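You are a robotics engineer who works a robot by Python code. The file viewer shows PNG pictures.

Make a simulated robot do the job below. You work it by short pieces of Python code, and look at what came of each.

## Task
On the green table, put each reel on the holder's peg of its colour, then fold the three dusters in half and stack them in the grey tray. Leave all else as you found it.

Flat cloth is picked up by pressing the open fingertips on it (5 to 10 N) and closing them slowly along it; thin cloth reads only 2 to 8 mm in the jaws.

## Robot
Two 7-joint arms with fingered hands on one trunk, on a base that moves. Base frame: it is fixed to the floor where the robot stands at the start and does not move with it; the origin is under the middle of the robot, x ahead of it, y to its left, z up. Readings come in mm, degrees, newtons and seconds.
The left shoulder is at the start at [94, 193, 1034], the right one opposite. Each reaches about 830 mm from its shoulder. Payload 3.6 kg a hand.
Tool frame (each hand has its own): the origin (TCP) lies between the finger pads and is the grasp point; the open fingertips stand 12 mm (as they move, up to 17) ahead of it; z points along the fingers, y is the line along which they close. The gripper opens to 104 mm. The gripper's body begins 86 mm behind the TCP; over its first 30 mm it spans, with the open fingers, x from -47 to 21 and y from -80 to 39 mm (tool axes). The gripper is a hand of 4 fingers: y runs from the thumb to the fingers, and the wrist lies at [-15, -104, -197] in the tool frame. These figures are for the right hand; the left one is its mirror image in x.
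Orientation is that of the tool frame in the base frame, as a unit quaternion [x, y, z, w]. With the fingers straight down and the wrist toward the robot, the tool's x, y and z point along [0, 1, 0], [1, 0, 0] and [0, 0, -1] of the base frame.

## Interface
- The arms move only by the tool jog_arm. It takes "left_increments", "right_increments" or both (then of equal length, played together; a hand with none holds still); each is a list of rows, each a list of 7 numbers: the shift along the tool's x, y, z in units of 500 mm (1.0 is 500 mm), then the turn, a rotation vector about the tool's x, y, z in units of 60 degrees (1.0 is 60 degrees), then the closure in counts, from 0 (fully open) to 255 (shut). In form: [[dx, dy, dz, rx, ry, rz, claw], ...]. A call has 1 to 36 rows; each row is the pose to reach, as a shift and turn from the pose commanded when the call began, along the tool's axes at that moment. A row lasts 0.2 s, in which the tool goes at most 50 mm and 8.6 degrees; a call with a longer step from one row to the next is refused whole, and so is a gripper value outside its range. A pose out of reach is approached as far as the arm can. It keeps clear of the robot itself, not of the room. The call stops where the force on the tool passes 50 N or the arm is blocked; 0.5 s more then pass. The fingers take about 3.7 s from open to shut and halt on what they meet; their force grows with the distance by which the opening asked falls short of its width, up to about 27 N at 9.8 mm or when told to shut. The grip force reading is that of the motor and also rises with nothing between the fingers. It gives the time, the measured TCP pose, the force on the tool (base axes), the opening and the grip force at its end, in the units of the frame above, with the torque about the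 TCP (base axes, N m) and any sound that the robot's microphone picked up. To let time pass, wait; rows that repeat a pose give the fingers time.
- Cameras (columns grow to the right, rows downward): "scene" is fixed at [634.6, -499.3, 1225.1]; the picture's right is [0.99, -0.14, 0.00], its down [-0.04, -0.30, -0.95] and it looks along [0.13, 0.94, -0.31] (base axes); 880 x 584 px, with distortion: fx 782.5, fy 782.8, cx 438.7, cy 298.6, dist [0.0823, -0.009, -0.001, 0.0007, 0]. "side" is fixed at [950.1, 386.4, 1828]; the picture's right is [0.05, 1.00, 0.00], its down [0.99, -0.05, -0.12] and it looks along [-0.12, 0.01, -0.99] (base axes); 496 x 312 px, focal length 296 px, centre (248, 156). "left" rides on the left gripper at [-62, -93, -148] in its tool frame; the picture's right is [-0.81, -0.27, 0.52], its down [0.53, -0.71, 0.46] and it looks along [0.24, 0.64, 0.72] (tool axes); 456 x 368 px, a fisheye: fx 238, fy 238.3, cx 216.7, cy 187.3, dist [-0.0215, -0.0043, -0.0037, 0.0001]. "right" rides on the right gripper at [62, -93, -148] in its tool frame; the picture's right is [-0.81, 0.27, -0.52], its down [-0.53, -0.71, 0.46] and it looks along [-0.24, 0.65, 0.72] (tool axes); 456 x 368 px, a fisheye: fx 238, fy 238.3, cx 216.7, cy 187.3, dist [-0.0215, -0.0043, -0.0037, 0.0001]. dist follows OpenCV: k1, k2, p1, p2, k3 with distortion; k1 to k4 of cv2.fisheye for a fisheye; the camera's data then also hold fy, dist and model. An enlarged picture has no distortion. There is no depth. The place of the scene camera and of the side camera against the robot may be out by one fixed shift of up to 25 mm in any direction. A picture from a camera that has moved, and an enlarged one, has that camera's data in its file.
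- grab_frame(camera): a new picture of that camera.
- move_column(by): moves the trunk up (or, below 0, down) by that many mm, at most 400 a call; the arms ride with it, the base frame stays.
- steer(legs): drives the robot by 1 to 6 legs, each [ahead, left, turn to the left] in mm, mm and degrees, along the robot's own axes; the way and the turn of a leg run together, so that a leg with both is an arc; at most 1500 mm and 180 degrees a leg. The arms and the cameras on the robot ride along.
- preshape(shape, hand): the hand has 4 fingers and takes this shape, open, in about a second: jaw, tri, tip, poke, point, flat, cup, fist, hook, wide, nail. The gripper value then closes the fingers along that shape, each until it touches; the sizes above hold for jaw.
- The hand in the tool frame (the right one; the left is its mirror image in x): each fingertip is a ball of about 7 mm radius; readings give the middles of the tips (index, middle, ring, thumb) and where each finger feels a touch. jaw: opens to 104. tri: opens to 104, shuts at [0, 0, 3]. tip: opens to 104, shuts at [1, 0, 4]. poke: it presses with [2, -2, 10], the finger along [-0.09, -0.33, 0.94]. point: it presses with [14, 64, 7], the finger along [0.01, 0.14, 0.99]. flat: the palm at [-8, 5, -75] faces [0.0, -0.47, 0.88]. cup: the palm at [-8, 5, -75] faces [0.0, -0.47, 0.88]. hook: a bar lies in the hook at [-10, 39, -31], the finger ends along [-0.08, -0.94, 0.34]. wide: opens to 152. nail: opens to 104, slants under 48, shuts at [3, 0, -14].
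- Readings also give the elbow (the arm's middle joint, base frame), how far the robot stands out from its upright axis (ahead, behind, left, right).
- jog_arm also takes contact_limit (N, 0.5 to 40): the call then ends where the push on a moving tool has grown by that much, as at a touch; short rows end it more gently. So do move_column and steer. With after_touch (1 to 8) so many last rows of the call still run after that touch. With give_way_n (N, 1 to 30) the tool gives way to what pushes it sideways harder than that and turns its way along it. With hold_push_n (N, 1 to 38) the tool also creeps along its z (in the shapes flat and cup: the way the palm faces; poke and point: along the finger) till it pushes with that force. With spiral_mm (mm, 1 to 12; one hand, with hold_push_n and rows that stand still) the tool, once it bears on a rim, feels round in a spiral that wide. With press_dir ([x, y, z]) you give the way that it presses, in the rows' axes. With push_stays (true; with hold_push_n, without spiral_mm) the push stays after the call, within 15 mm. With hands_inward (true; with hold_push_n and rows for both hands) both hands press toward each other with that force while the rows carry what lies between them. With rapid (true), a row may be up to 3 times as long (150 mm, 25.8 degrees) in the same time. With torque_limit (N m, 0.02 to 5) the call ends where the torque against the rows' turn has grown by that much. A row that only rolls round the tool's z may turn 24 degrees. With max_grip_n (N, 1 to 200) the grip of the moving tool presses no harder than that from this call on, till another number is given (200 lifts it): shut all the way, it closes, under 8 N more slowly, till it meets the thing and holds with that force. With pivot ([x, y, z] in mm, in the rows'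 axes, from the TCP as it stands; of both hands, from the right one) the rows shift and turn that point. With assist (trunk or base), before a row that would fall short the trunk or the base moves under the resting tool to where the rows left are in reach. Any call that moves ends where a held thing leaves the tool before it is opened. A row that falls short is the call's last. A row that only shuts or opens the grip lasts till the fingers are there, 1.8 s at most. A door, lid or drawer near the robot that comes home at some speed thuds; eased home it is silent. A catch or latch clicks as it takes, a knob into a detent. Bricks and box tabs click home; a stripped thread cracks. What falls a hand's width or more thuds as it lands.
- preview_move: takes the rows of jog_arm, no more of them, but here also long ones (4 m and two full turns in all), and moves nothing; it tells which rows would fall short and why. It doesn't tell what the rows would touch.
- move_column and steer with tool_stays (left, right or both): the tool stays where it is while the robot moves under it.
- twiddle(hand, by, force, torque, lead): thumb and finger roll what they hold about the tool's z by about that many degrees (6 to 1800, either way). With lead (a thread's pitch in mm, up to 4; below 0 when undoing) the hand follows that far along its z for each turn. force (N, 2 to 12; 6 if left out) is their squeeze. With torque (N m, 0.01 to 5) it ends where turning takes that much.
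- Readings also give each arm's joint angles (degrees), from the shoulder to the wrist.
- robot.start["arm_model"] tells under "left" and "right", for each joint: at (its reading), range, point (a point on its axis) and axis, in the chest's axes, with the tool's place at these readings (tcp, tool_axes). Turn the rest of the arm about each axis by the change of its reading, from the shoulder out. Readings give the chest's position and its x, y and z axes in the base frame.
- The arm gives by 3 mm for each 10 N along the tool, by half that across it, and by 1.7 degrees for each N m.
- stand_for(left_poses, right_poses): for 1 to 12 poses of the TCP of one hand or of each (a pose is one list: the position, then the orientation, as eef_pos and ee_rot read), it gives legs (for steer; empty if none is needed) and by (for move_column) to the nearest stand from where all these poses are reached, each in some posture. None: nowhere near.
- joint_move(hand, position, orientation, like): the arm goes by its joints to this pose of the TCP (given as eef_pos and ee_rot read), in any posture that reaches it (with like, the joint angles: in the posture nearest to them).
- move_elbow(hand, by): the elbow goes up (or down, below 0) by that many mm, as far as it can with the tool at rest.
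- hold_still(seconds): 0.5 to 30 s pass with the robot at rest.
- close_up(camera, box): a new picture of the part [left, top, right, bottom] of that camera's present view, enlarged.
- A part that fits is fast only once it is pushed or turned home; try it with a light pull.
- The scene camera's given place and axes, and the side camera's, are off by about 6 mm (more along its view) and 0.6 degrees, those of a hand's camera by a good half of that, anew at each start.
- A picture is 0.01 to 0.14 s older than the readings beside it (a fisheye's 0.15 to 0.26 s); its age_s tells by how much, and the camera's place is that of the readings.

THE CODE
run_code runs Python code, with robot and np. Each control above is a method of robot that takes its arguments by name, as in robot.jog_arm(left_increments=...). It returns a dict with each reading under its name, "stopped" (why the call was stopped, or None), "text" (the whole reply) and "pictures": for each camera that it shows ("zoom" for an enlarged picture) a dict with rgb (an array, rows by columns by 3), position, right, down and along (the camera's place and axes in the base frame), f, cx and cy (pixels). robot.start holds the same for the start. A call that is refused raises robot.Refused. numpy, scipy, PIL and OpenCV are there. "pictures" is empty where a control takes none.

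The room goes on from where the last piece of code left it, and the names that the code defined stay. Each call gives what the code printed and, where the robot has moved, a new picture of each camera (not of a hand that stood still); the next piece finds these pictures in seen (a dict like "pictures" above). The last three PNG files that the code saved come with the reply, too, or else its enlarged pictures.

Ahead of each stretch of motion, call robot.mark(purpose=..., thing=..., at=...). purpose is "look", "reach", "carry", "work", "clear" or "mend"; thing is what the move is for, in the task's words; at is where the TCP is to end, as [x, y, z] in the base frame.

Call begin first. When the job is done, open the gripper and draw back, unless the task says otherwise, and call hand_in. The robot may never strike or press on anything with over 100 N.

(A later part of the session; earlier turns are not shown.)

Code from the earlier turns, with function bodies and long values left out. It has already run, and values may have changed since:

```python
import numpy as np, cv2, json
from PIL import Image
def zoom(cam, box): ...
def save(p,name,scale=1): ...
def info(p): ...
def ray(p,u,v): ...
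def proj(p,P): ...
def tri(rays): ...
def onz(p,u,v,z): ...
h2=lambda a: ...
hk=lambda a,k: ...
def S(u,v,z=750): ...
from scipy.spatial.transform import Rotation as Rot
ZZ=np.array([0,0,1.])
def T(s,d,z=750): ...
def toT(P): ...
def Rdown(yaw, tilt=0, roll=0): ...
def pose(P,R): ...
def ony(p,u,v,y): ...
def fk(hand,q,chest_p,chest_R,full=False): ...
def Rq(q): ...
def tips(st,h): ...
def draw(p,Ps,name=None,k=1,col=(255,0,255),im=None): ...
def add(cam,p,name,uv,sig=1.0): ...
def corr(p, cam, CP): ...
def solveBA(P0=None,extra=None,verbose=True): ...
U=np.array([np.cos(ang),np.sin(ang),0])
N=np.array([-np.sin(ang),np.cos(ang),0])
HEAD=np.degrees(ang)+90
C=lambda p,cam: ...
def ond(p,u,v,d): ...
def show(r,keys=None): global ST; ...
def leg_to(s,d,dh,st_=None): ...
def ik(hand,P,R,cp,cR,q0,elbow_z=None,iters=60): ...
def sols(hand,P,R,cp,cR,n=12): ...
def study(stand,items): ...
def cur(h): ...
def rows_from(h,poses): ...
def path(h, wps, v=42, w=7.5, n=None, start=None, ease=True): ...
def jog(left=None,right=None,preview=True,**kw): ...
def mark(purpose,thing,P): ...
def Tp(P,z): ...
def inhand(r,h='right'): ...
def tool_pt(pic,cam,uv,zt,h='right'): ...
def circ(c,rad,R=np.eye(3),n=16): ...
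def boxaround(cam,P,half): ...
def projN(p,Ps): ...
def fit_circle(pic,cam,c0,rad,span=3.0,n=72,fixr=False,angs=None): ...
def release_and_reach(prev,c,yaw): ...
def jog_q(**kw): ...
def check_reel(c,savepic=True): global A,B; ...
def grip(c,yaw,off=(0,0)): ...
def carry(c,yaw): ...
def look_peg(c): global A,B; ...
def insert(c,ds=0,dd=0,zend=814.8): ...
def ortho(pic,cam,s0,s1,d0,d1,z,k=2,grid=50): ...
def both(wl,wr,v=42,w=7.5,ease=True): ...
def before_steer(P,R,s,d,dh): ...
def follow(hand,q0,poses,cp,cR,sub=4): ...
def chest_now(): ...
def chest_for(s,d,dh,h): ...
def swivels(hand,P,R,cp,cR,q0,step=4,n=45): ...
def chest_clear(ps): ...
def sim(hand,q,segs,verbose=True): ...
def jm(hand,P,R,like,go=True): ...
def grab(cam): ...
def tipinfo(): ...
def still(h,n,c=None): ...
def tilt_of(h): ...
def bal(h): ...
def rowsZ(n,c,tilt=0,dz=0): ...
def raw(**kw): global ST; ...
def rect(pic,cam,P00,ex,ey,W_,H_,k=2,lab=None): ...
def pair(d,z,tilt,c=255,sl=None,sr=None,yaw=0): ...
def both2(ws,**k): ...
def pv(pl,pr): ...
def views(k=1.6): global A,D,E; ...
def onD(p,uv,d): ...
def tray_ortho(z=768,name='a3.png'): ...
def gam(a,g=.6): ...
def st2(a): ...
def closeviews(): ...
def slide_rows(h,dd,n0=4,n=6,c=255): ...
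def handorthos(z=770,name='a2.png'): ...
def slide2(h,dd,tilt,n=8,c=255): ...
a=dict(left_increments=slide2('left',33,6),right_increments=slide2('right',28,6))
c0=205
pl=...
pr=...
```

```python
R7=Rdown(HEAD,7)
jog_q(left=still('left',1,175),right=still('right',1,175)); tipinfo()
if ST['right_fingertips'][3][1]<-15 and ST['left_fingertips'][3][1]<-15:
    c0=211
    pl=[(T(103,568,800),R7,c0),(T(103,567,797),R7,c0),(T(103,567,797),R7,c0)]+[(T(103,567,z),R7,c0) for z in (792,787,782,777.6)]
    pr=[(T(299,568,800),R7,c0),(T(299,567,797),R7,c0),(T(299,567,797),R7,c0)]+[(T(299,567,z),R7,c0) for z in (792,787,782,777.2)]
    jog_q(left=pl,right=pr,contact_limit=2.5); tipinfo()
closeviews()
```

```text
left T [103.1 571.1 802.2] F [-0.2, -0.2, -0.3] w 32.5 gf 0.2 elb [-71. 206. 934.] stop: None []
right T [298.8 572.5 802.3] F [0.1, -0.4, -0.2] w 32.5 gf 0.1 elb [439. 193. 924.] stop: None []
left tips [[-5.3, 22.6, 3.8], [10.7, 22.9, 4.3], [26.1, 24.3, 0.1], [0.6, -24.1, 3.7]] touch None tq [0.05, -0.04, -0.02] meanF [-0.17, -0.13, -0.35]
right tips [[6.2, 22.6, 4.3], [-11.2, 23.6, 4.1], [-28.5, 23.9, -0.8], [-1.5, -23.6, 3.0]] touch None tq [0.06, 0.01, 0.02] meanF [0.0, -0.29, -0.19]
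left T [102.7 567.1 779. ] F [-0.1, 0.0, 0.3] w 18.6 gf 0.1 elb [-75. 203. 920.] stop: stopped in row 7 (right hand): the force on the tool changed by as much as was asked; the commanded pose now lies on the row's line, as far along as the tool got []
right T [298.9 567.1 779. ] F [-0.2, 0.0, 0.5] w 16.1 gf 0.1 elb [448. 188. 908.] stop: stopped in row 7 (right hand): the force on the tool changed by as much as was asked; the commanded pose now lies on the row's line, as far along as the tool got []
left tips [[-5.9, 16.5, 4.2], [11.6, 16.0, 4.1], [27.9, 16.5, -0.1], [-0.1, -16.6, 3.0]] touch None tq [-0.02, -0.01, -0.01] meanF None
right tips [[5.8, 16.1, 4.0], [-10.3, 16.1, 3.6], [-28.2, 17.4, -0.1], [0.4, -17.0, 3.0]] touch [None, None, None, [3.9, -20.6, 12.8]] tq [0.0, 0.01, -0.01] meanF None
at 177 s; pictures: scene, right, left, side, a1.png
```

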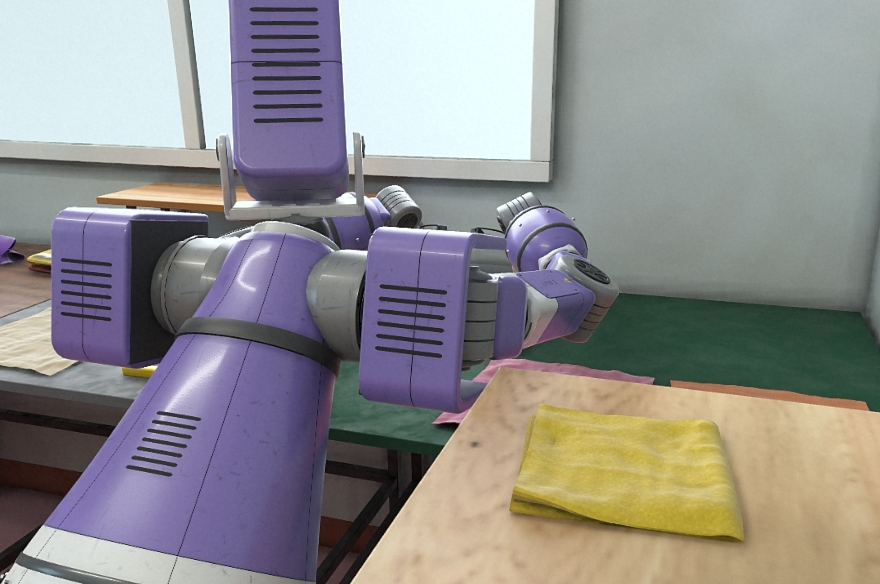

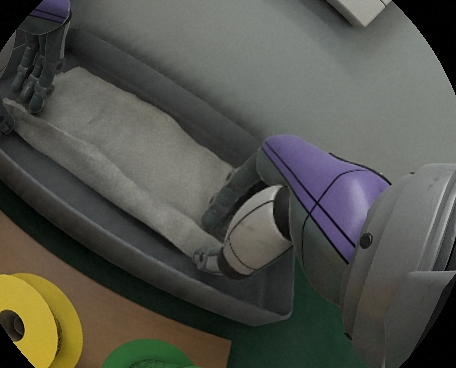

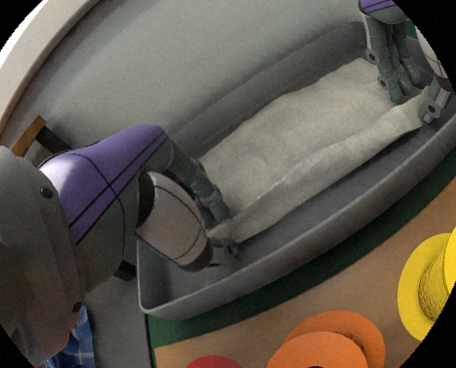

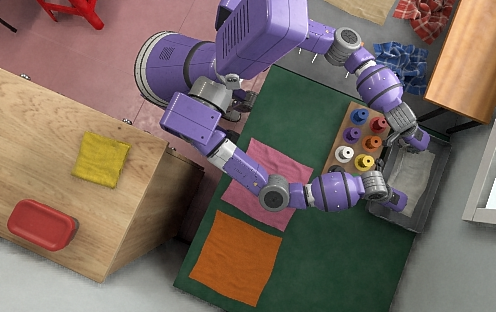

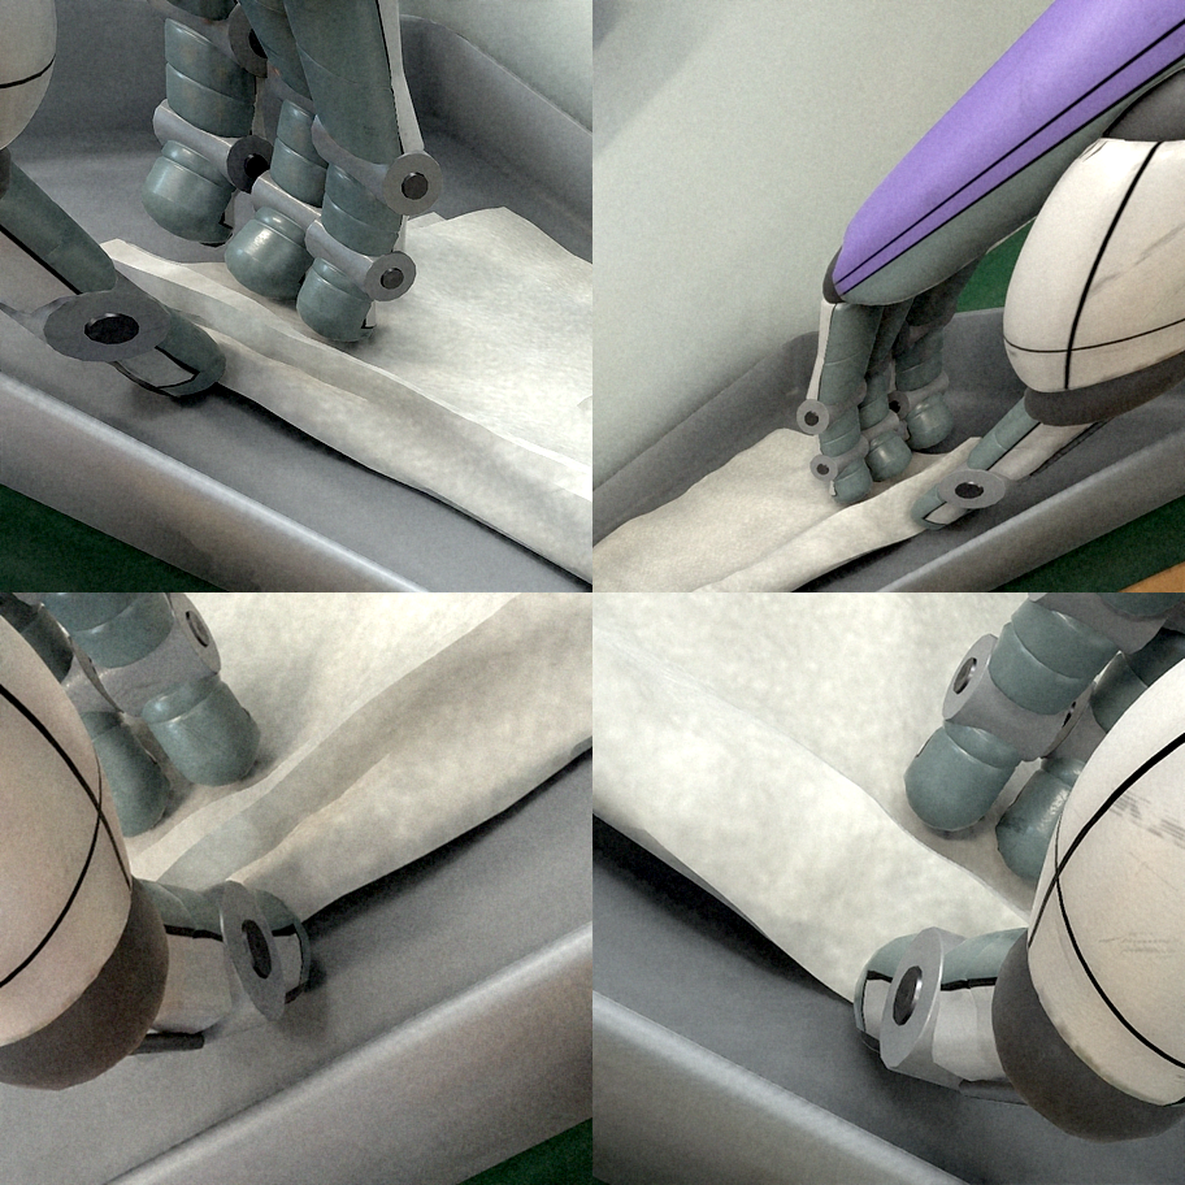

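```python
R1=Rdown(HEAD,1.5); c0=211
pl=[(T(103,567,783),R7,c0),(T(103,572.5,783.5),R1,c0),(T(103,573,781.5),R1,c0),(T(103,573,779.3),R1,c0)]
pr=[(T(299,567,783),R7,c0),(T(299,572.5,783.5),R1,c0),(T(299,573,781.5),R1,c0),(T(299,573,779.3),R1,c0)]
jog_q(left=pl,right=pr); tipinfo()
closeviews()
```

```text
left T [103.3 572.8 779.4] F [-0.3, -0.1, -0.1] w 18.6 gf 0.0 elb [-45. 209. 935.] stop: None []
right T [299.3 572.5 779.1] F [-0.1, -0.4, -0.2] w 16.1 gf 0.0 elb [419. 197. 927.] stop: None []
left tips [[-5.9, 16.5, 4.2], [11.6, 16.0, 4.1], [27.9, 16.5, -0.1], [-0.1, -16.6, 3.0]] touch None tq [0.02, -0.05, 0.0] meanF None
right tips [[5.8, 16.1, 4.0], [-10.3, 16.1, 3.6], [-28.2, 17.4, -0.1], [0.4, -17.0, 3.0]] touch None tq [0.07, -0.01, 0.0] meanF None
at 178 s; pictures: scene, right, left, side, a1.png
```

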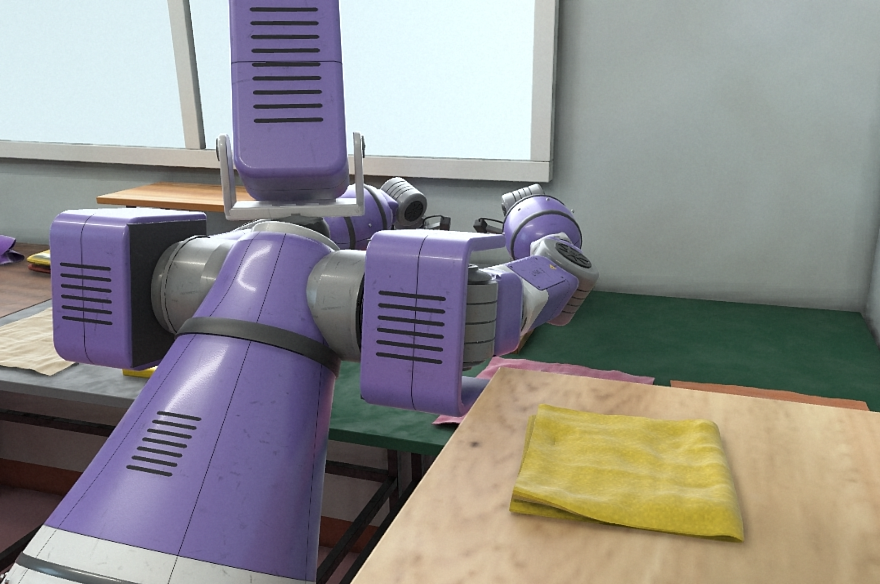

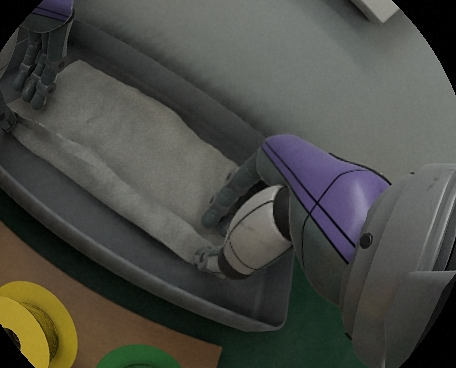

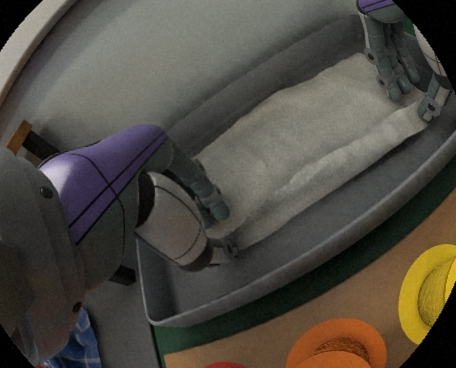

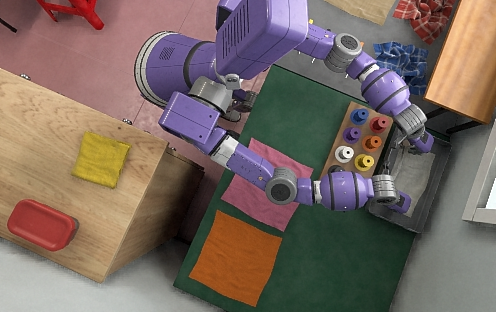

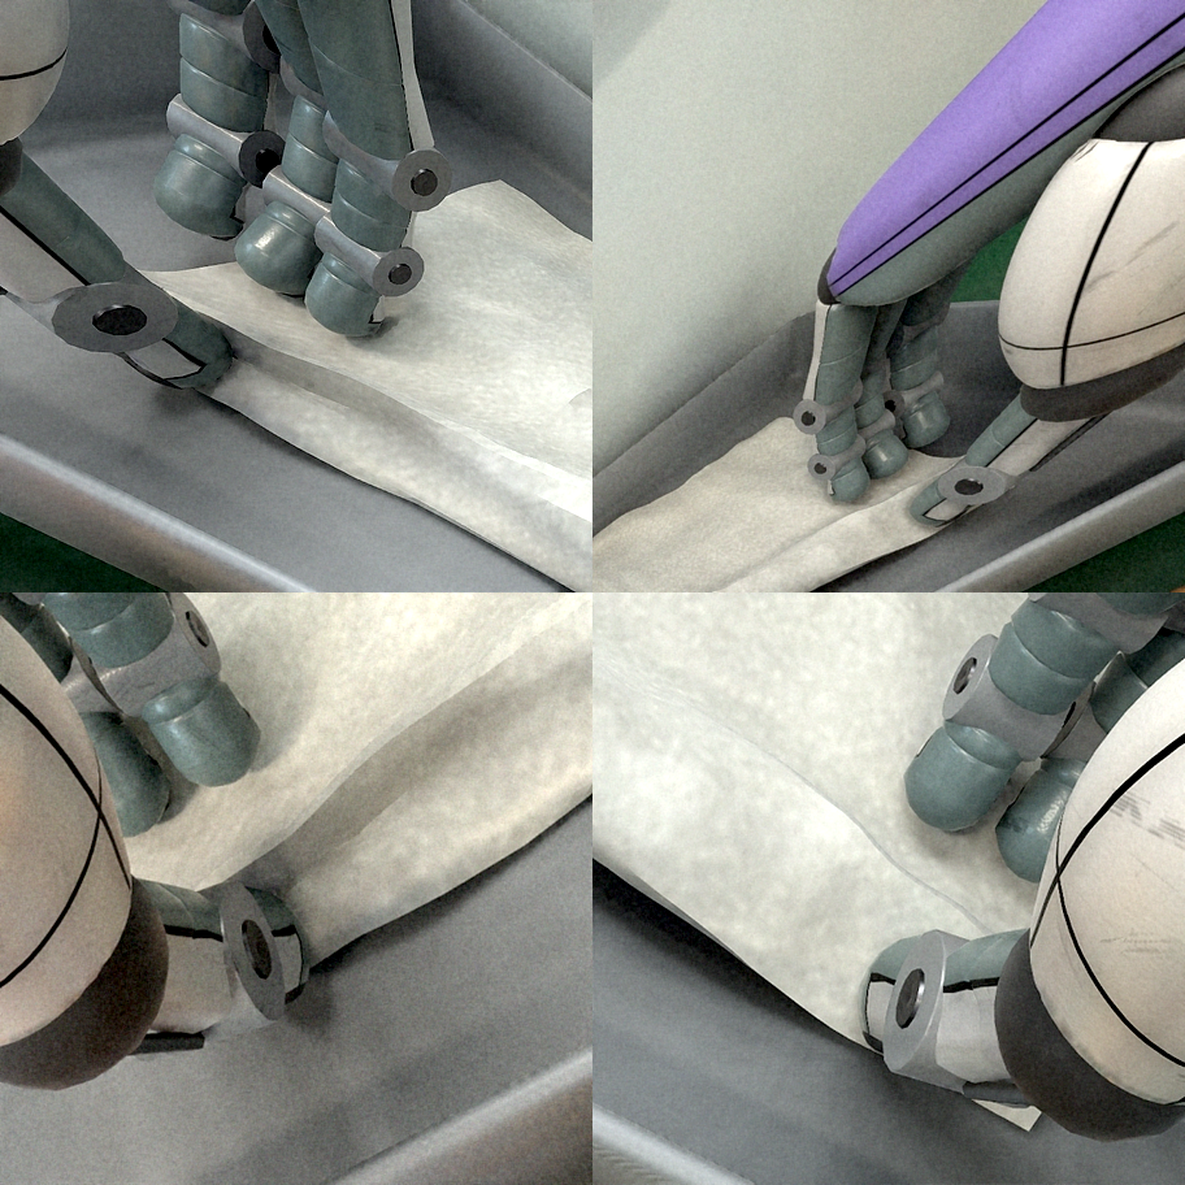

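```python
seq=[(571.5,778.4,222),(570,778,233),(568.5,777.8,250),(568.5,777.8,250)]
pl=[(T(103,d,z),R1,c) for d,z,c in seq]; pr=[(T(299,d,z-.2),R1,c) for d,z,c in seq]
jog_q(left=pl,right=pr,max_grip_n=6); tipinfo()
closeviews()
```

```text
left T [102.9 568.2 778.3] F [0.3, 0.0, -0.2] w 10.5 gf 6.7 elb [-51. 208. 932.] stop: None []
right T [299.1 569.3 778.2] F [-0.2, -0.2, -0.1] w 8.4 gf 5.9 elb [423. 196. 924.] stop: None []
left tips [[-6.3, 10.7, 2.7], [11.1, 12.1, 3.4], [28.1, 9.1, 0.0], [-0.1, -5.5, 0.7]] touch None tq [0.02, 0.03, 0.04] meanF None
right tips [[5.5, 9.2, 3.0], [-10.6, 10.3, 3.2], [-28.1, 6.3, 1.1], [0.4, -5.3, 0.3]] touch None tq [0.03, -0.02, -0.02] meanF None
at 179 s; pictures: scene, right, left, side, a1.png
```

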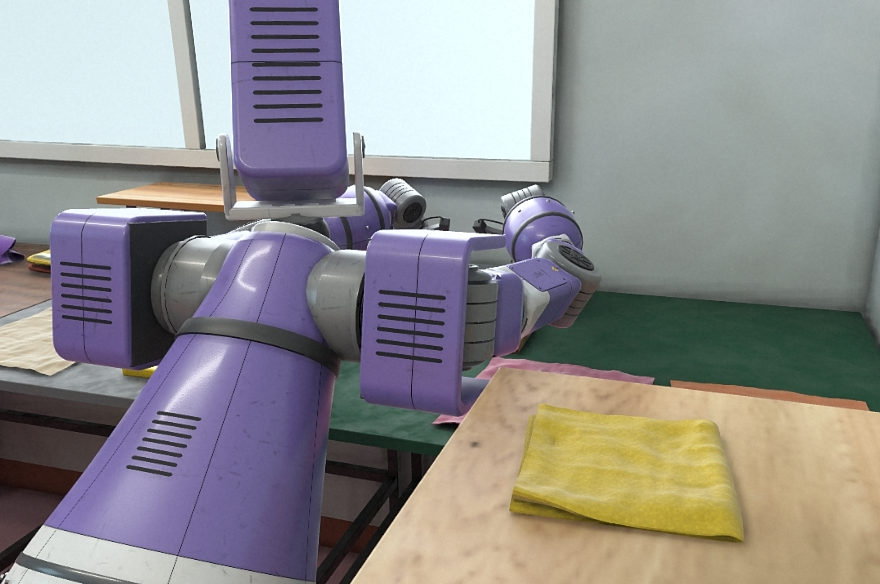

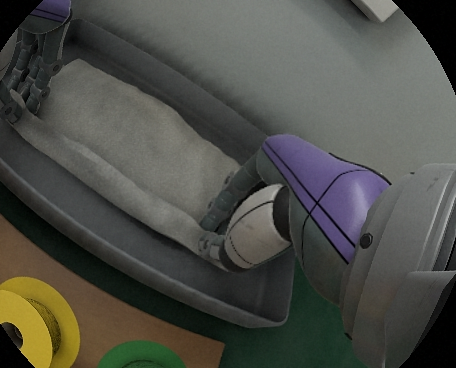

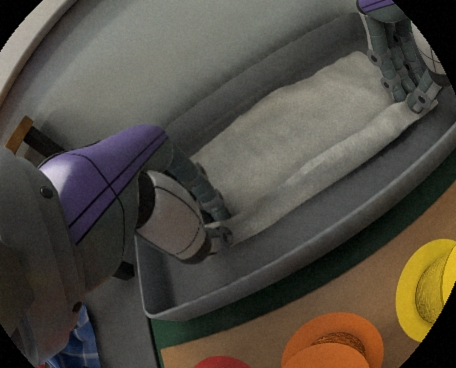

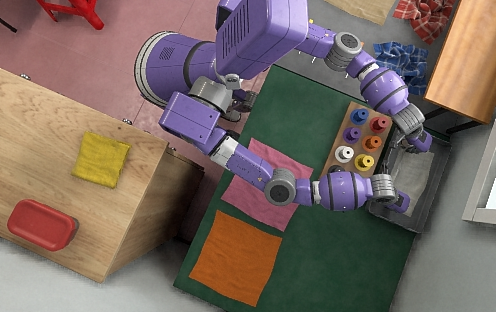

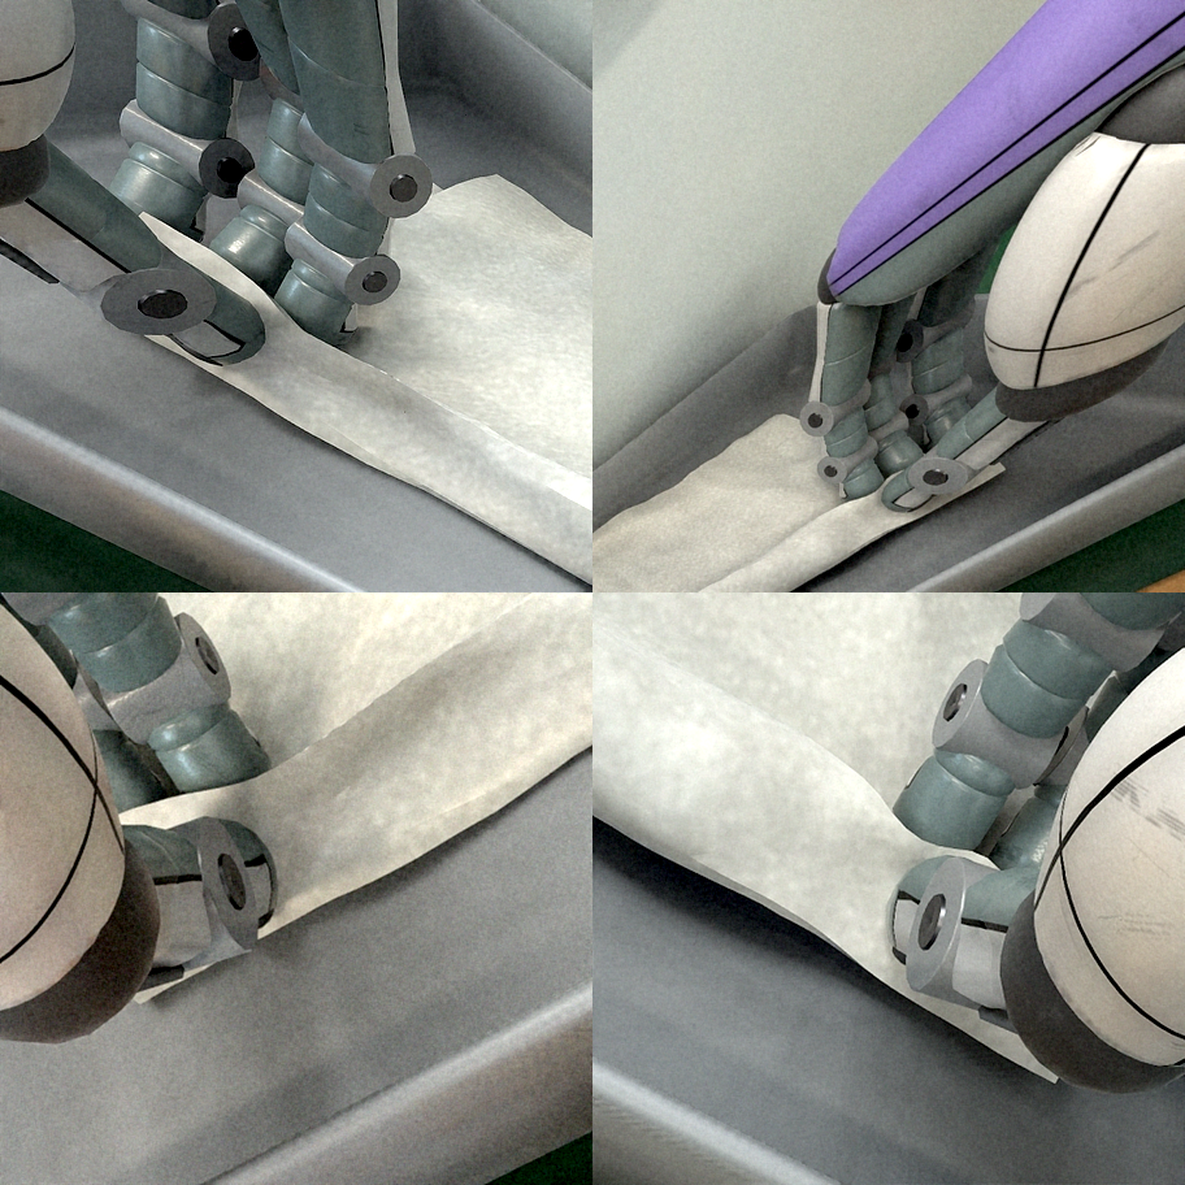

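```python
mark('mend','white duster',T(299,672,912))
SL,SR=103,299
pl,pr=both2([pair(572,790,3,250),pair(592,822,13,250),pair(635,872,29,250),pair(668,912,39,250)],v=14,w=4)
print(len(pl)); jog_q(left=pl,right=pr); tipinfo()
A=zoom('right',[0,60,260,368]); D=zoom('left',[190,50,456,368])
save(np.hstack([st2(D['rgb']),st2(A['rgb'])]),'a1.png',1.6)
def hang(d,z0,name='a2.png'):
    Image.fromarray(np.vstack([st2(rect(p,c,T(50,d,z0),U,-ZZ,300,180,2.6,(50,1,z0,-1))) for p,c in ((D,'left'),(A,'right'))])).save(name)
hang(676,940)
```

```text
14
left T [103.3 668.3 911.5] F [0.4, -0.6, -0.8] w 10.5 gf 6.4 elb [-46. 211. 952.] stop: None []
right T [300.3 667.8 911.6] F [1.1, -0.1, 0.5] w 7.1 gf 6.1 elb [418. 199. 938.] stop: None []
left tips [[-6.3, 9.2, 3.5], [11.2, 11.1, 3.4], [27.7, 7.9, -0.3], [-0.1, -5.5, 0.7]] touch None tq [0.12, -0.08, 0.08] meanF None
right tips [[6.2, 8.2, 3.4], [-10.8, 8.9, 2.9], [-28.3, 6.1, -0.2], [0.4, -5.3, 0.3]] touch None tq [-0.08, 0.11, 0.15] meanF None
at 183 s; pictures: scene, right, left, side, a1.png, a2.png
```

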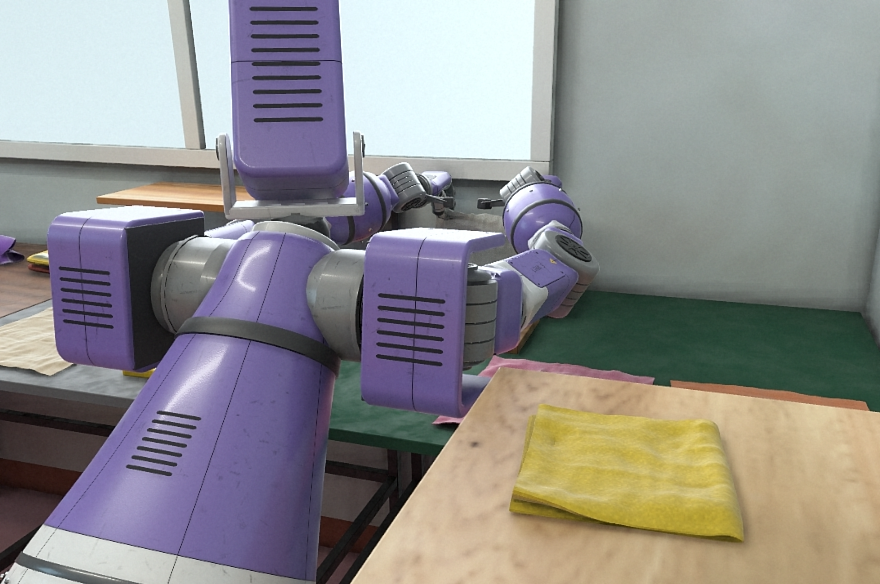

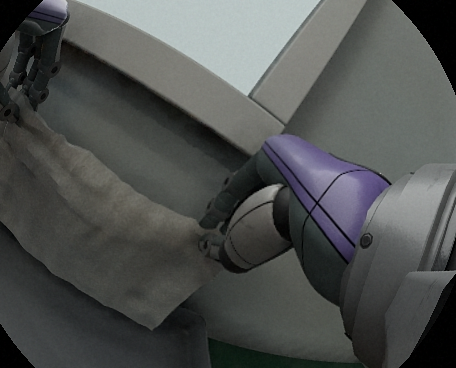

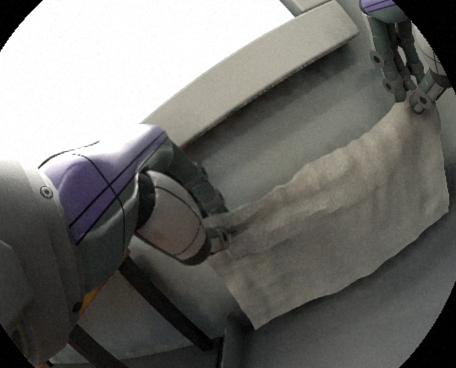

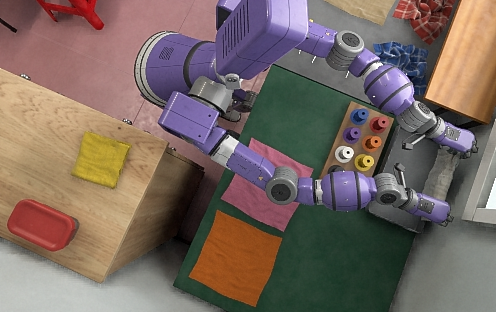

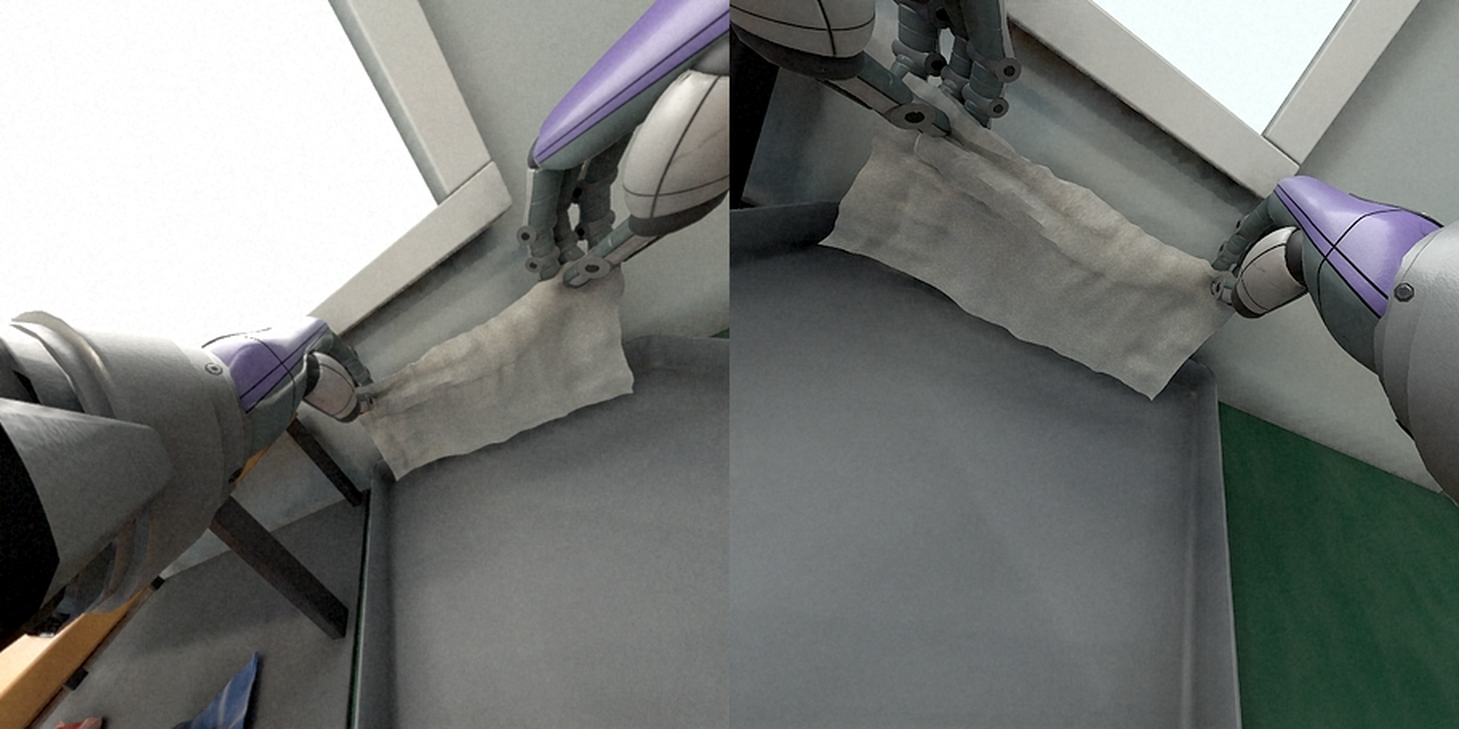

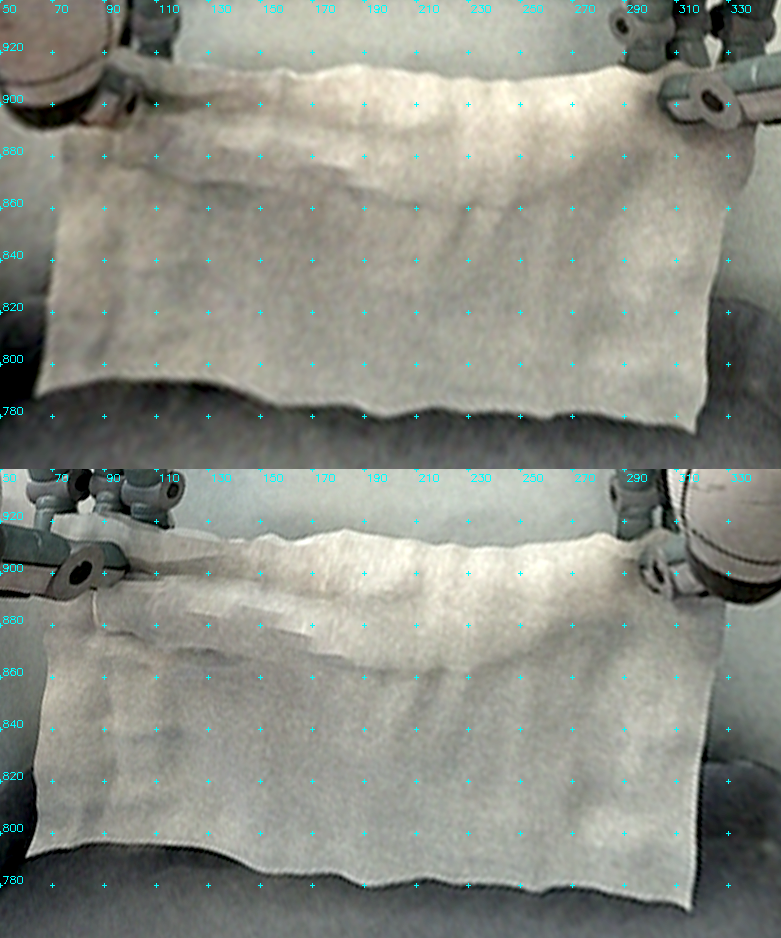

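```python
mark('carry','white duster',T(299,558,783))
pl,pr=both2([pair(678,898,41,250),pair(674,882,41,250),pair(640,848,32,250),pair(597,806,17,250),pair(572,788,7,250),pair(558,783,4,250)],v=16,w=4)
print(len(pl)); jog_q(left=pl,right=pr); handorthos(); closeviews()
```

```text
15
left T [102.6 557.7 783.4] F [-0.1, 0.2, 0.2] w 10.5 gf 6.2 elb [-71. 204. 923.] stop: None []
right T [299.2 557.  783.1] F [0.0, 0.0, -0.1] w 7.1 gf 6.3 elb [445. 189. 912.] stop: None []
at 187 s; pictures: scene, right, left, side, a2.png, a1.png
```

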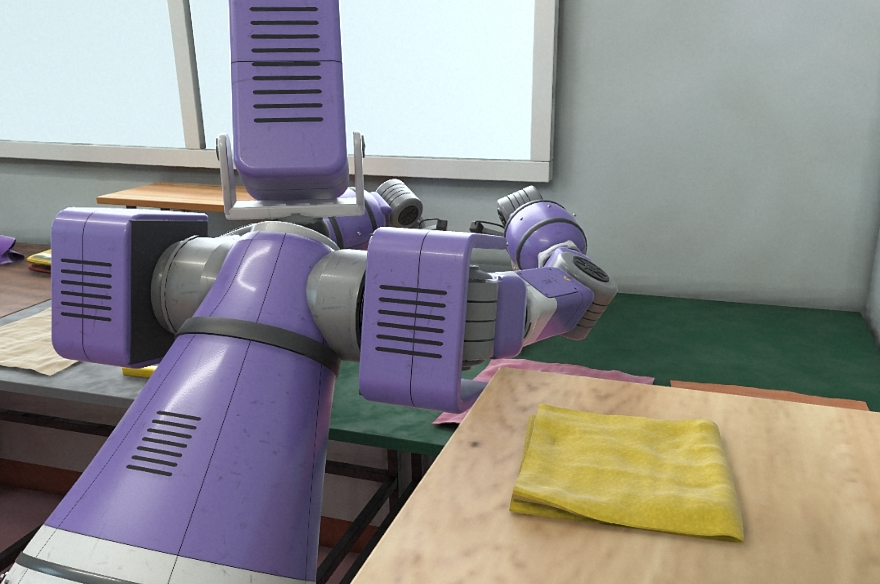

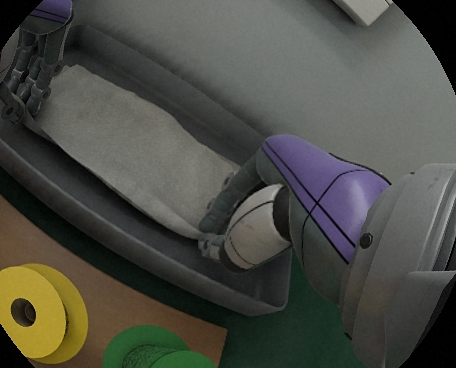

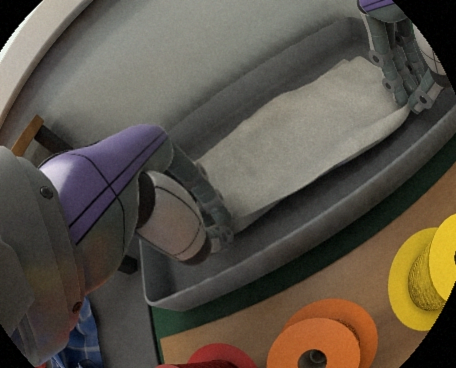

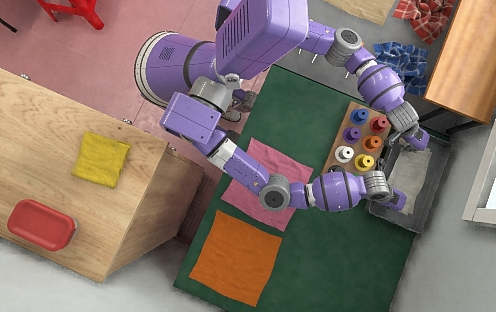

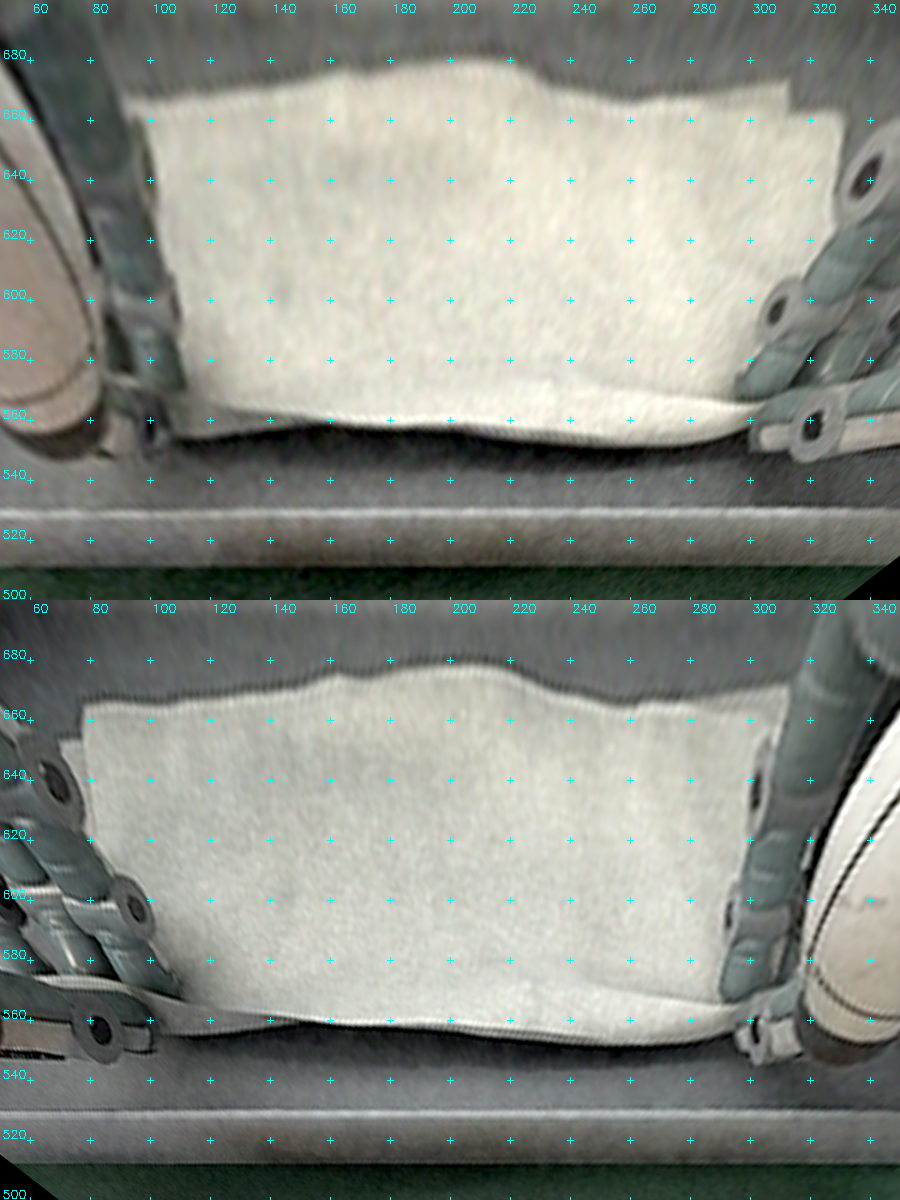

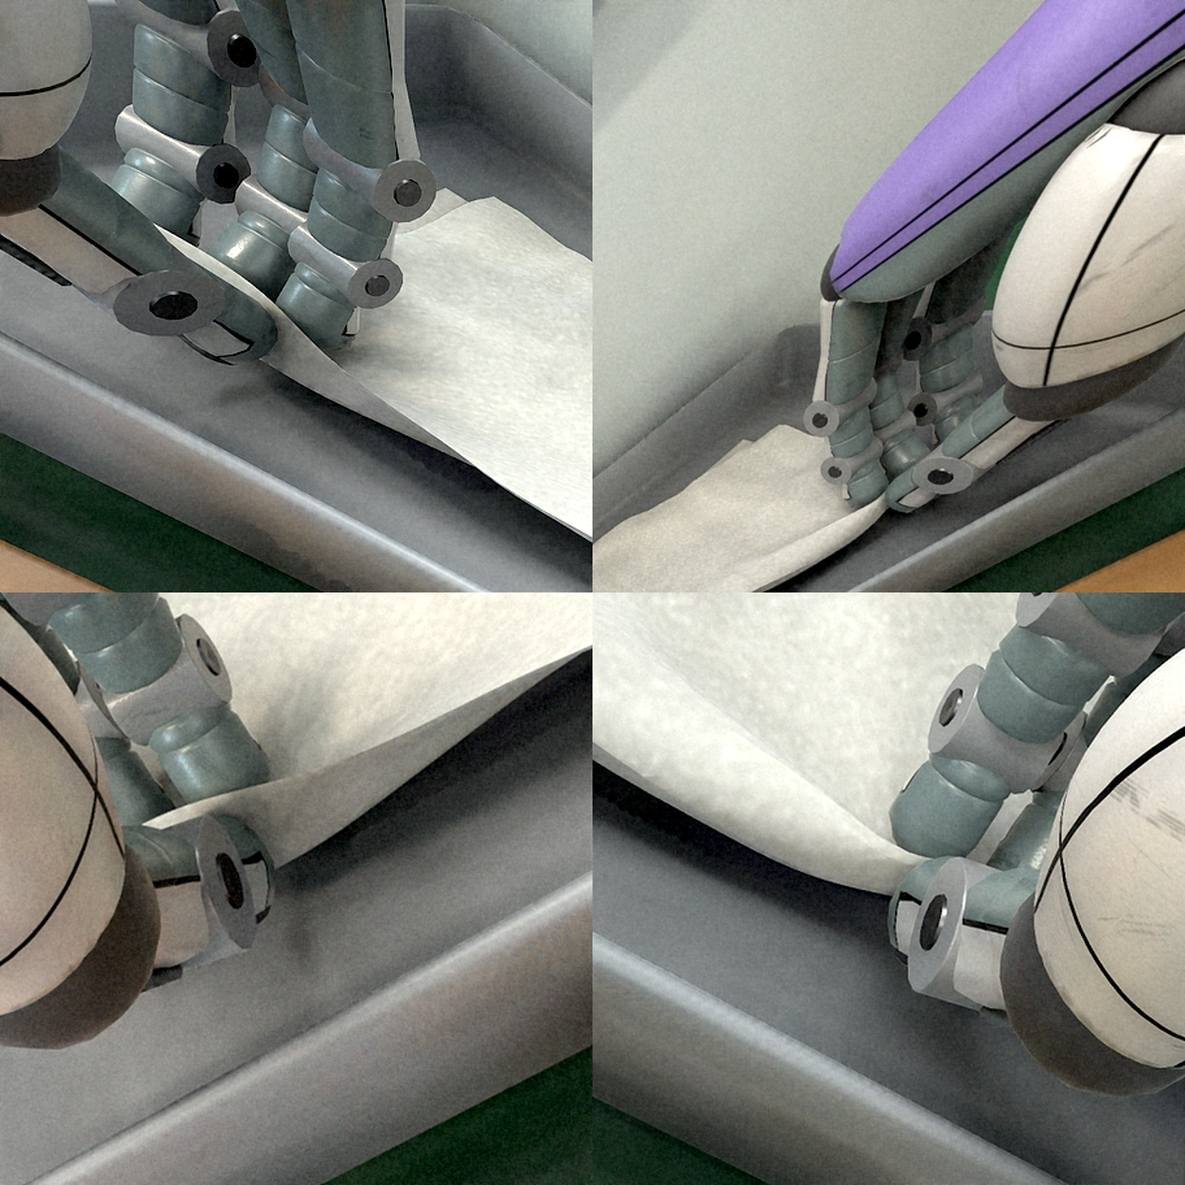

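```python
mark('clear','white duster',T(299,520,880))
jog_q(left=still('left',1,205),right=still('right',1,205))
pl,pr=both2([pair(556,806,4,205),pair(550,840,4,195),pair(535,875,5,180)],v=20)
jog_q(left=pl,right=pr); handorthos(); tray_ortho()
A=zoom('right',[0,95,230,290]); D=zoom('left',[205,85,440,290]); save(np.hstack([st2(D['rgb']),st2(A['rgb'])]),'a1.png',1.6)
```

```text
left T [102.3 557.8 783.2] F [0.1, 0.0, 0.1] w 20.5 gf 0.1 elb [-71. 204. 923.] stop: None []
right T [299.  557.2 783.2] F [-0.2, -0.1, -0.2] w 18.9 gf 0.0 elb [445. 189. 912.] stop: None []
left T [102.5 535.1 874.7] F [0.4, 0.0, -0.1] w 30.4 gf 0.2 elb [-88. 204. 963.] stop: None []
right T [299.1 535.  875.3] F [0.0, -0.1, -0.3] w 28.5 gf 0.1 elb [460. 190. 950.] stop: None []
at 190 s; pictures: scene, right, left, side, a2.png, a3.png, a1.png
```

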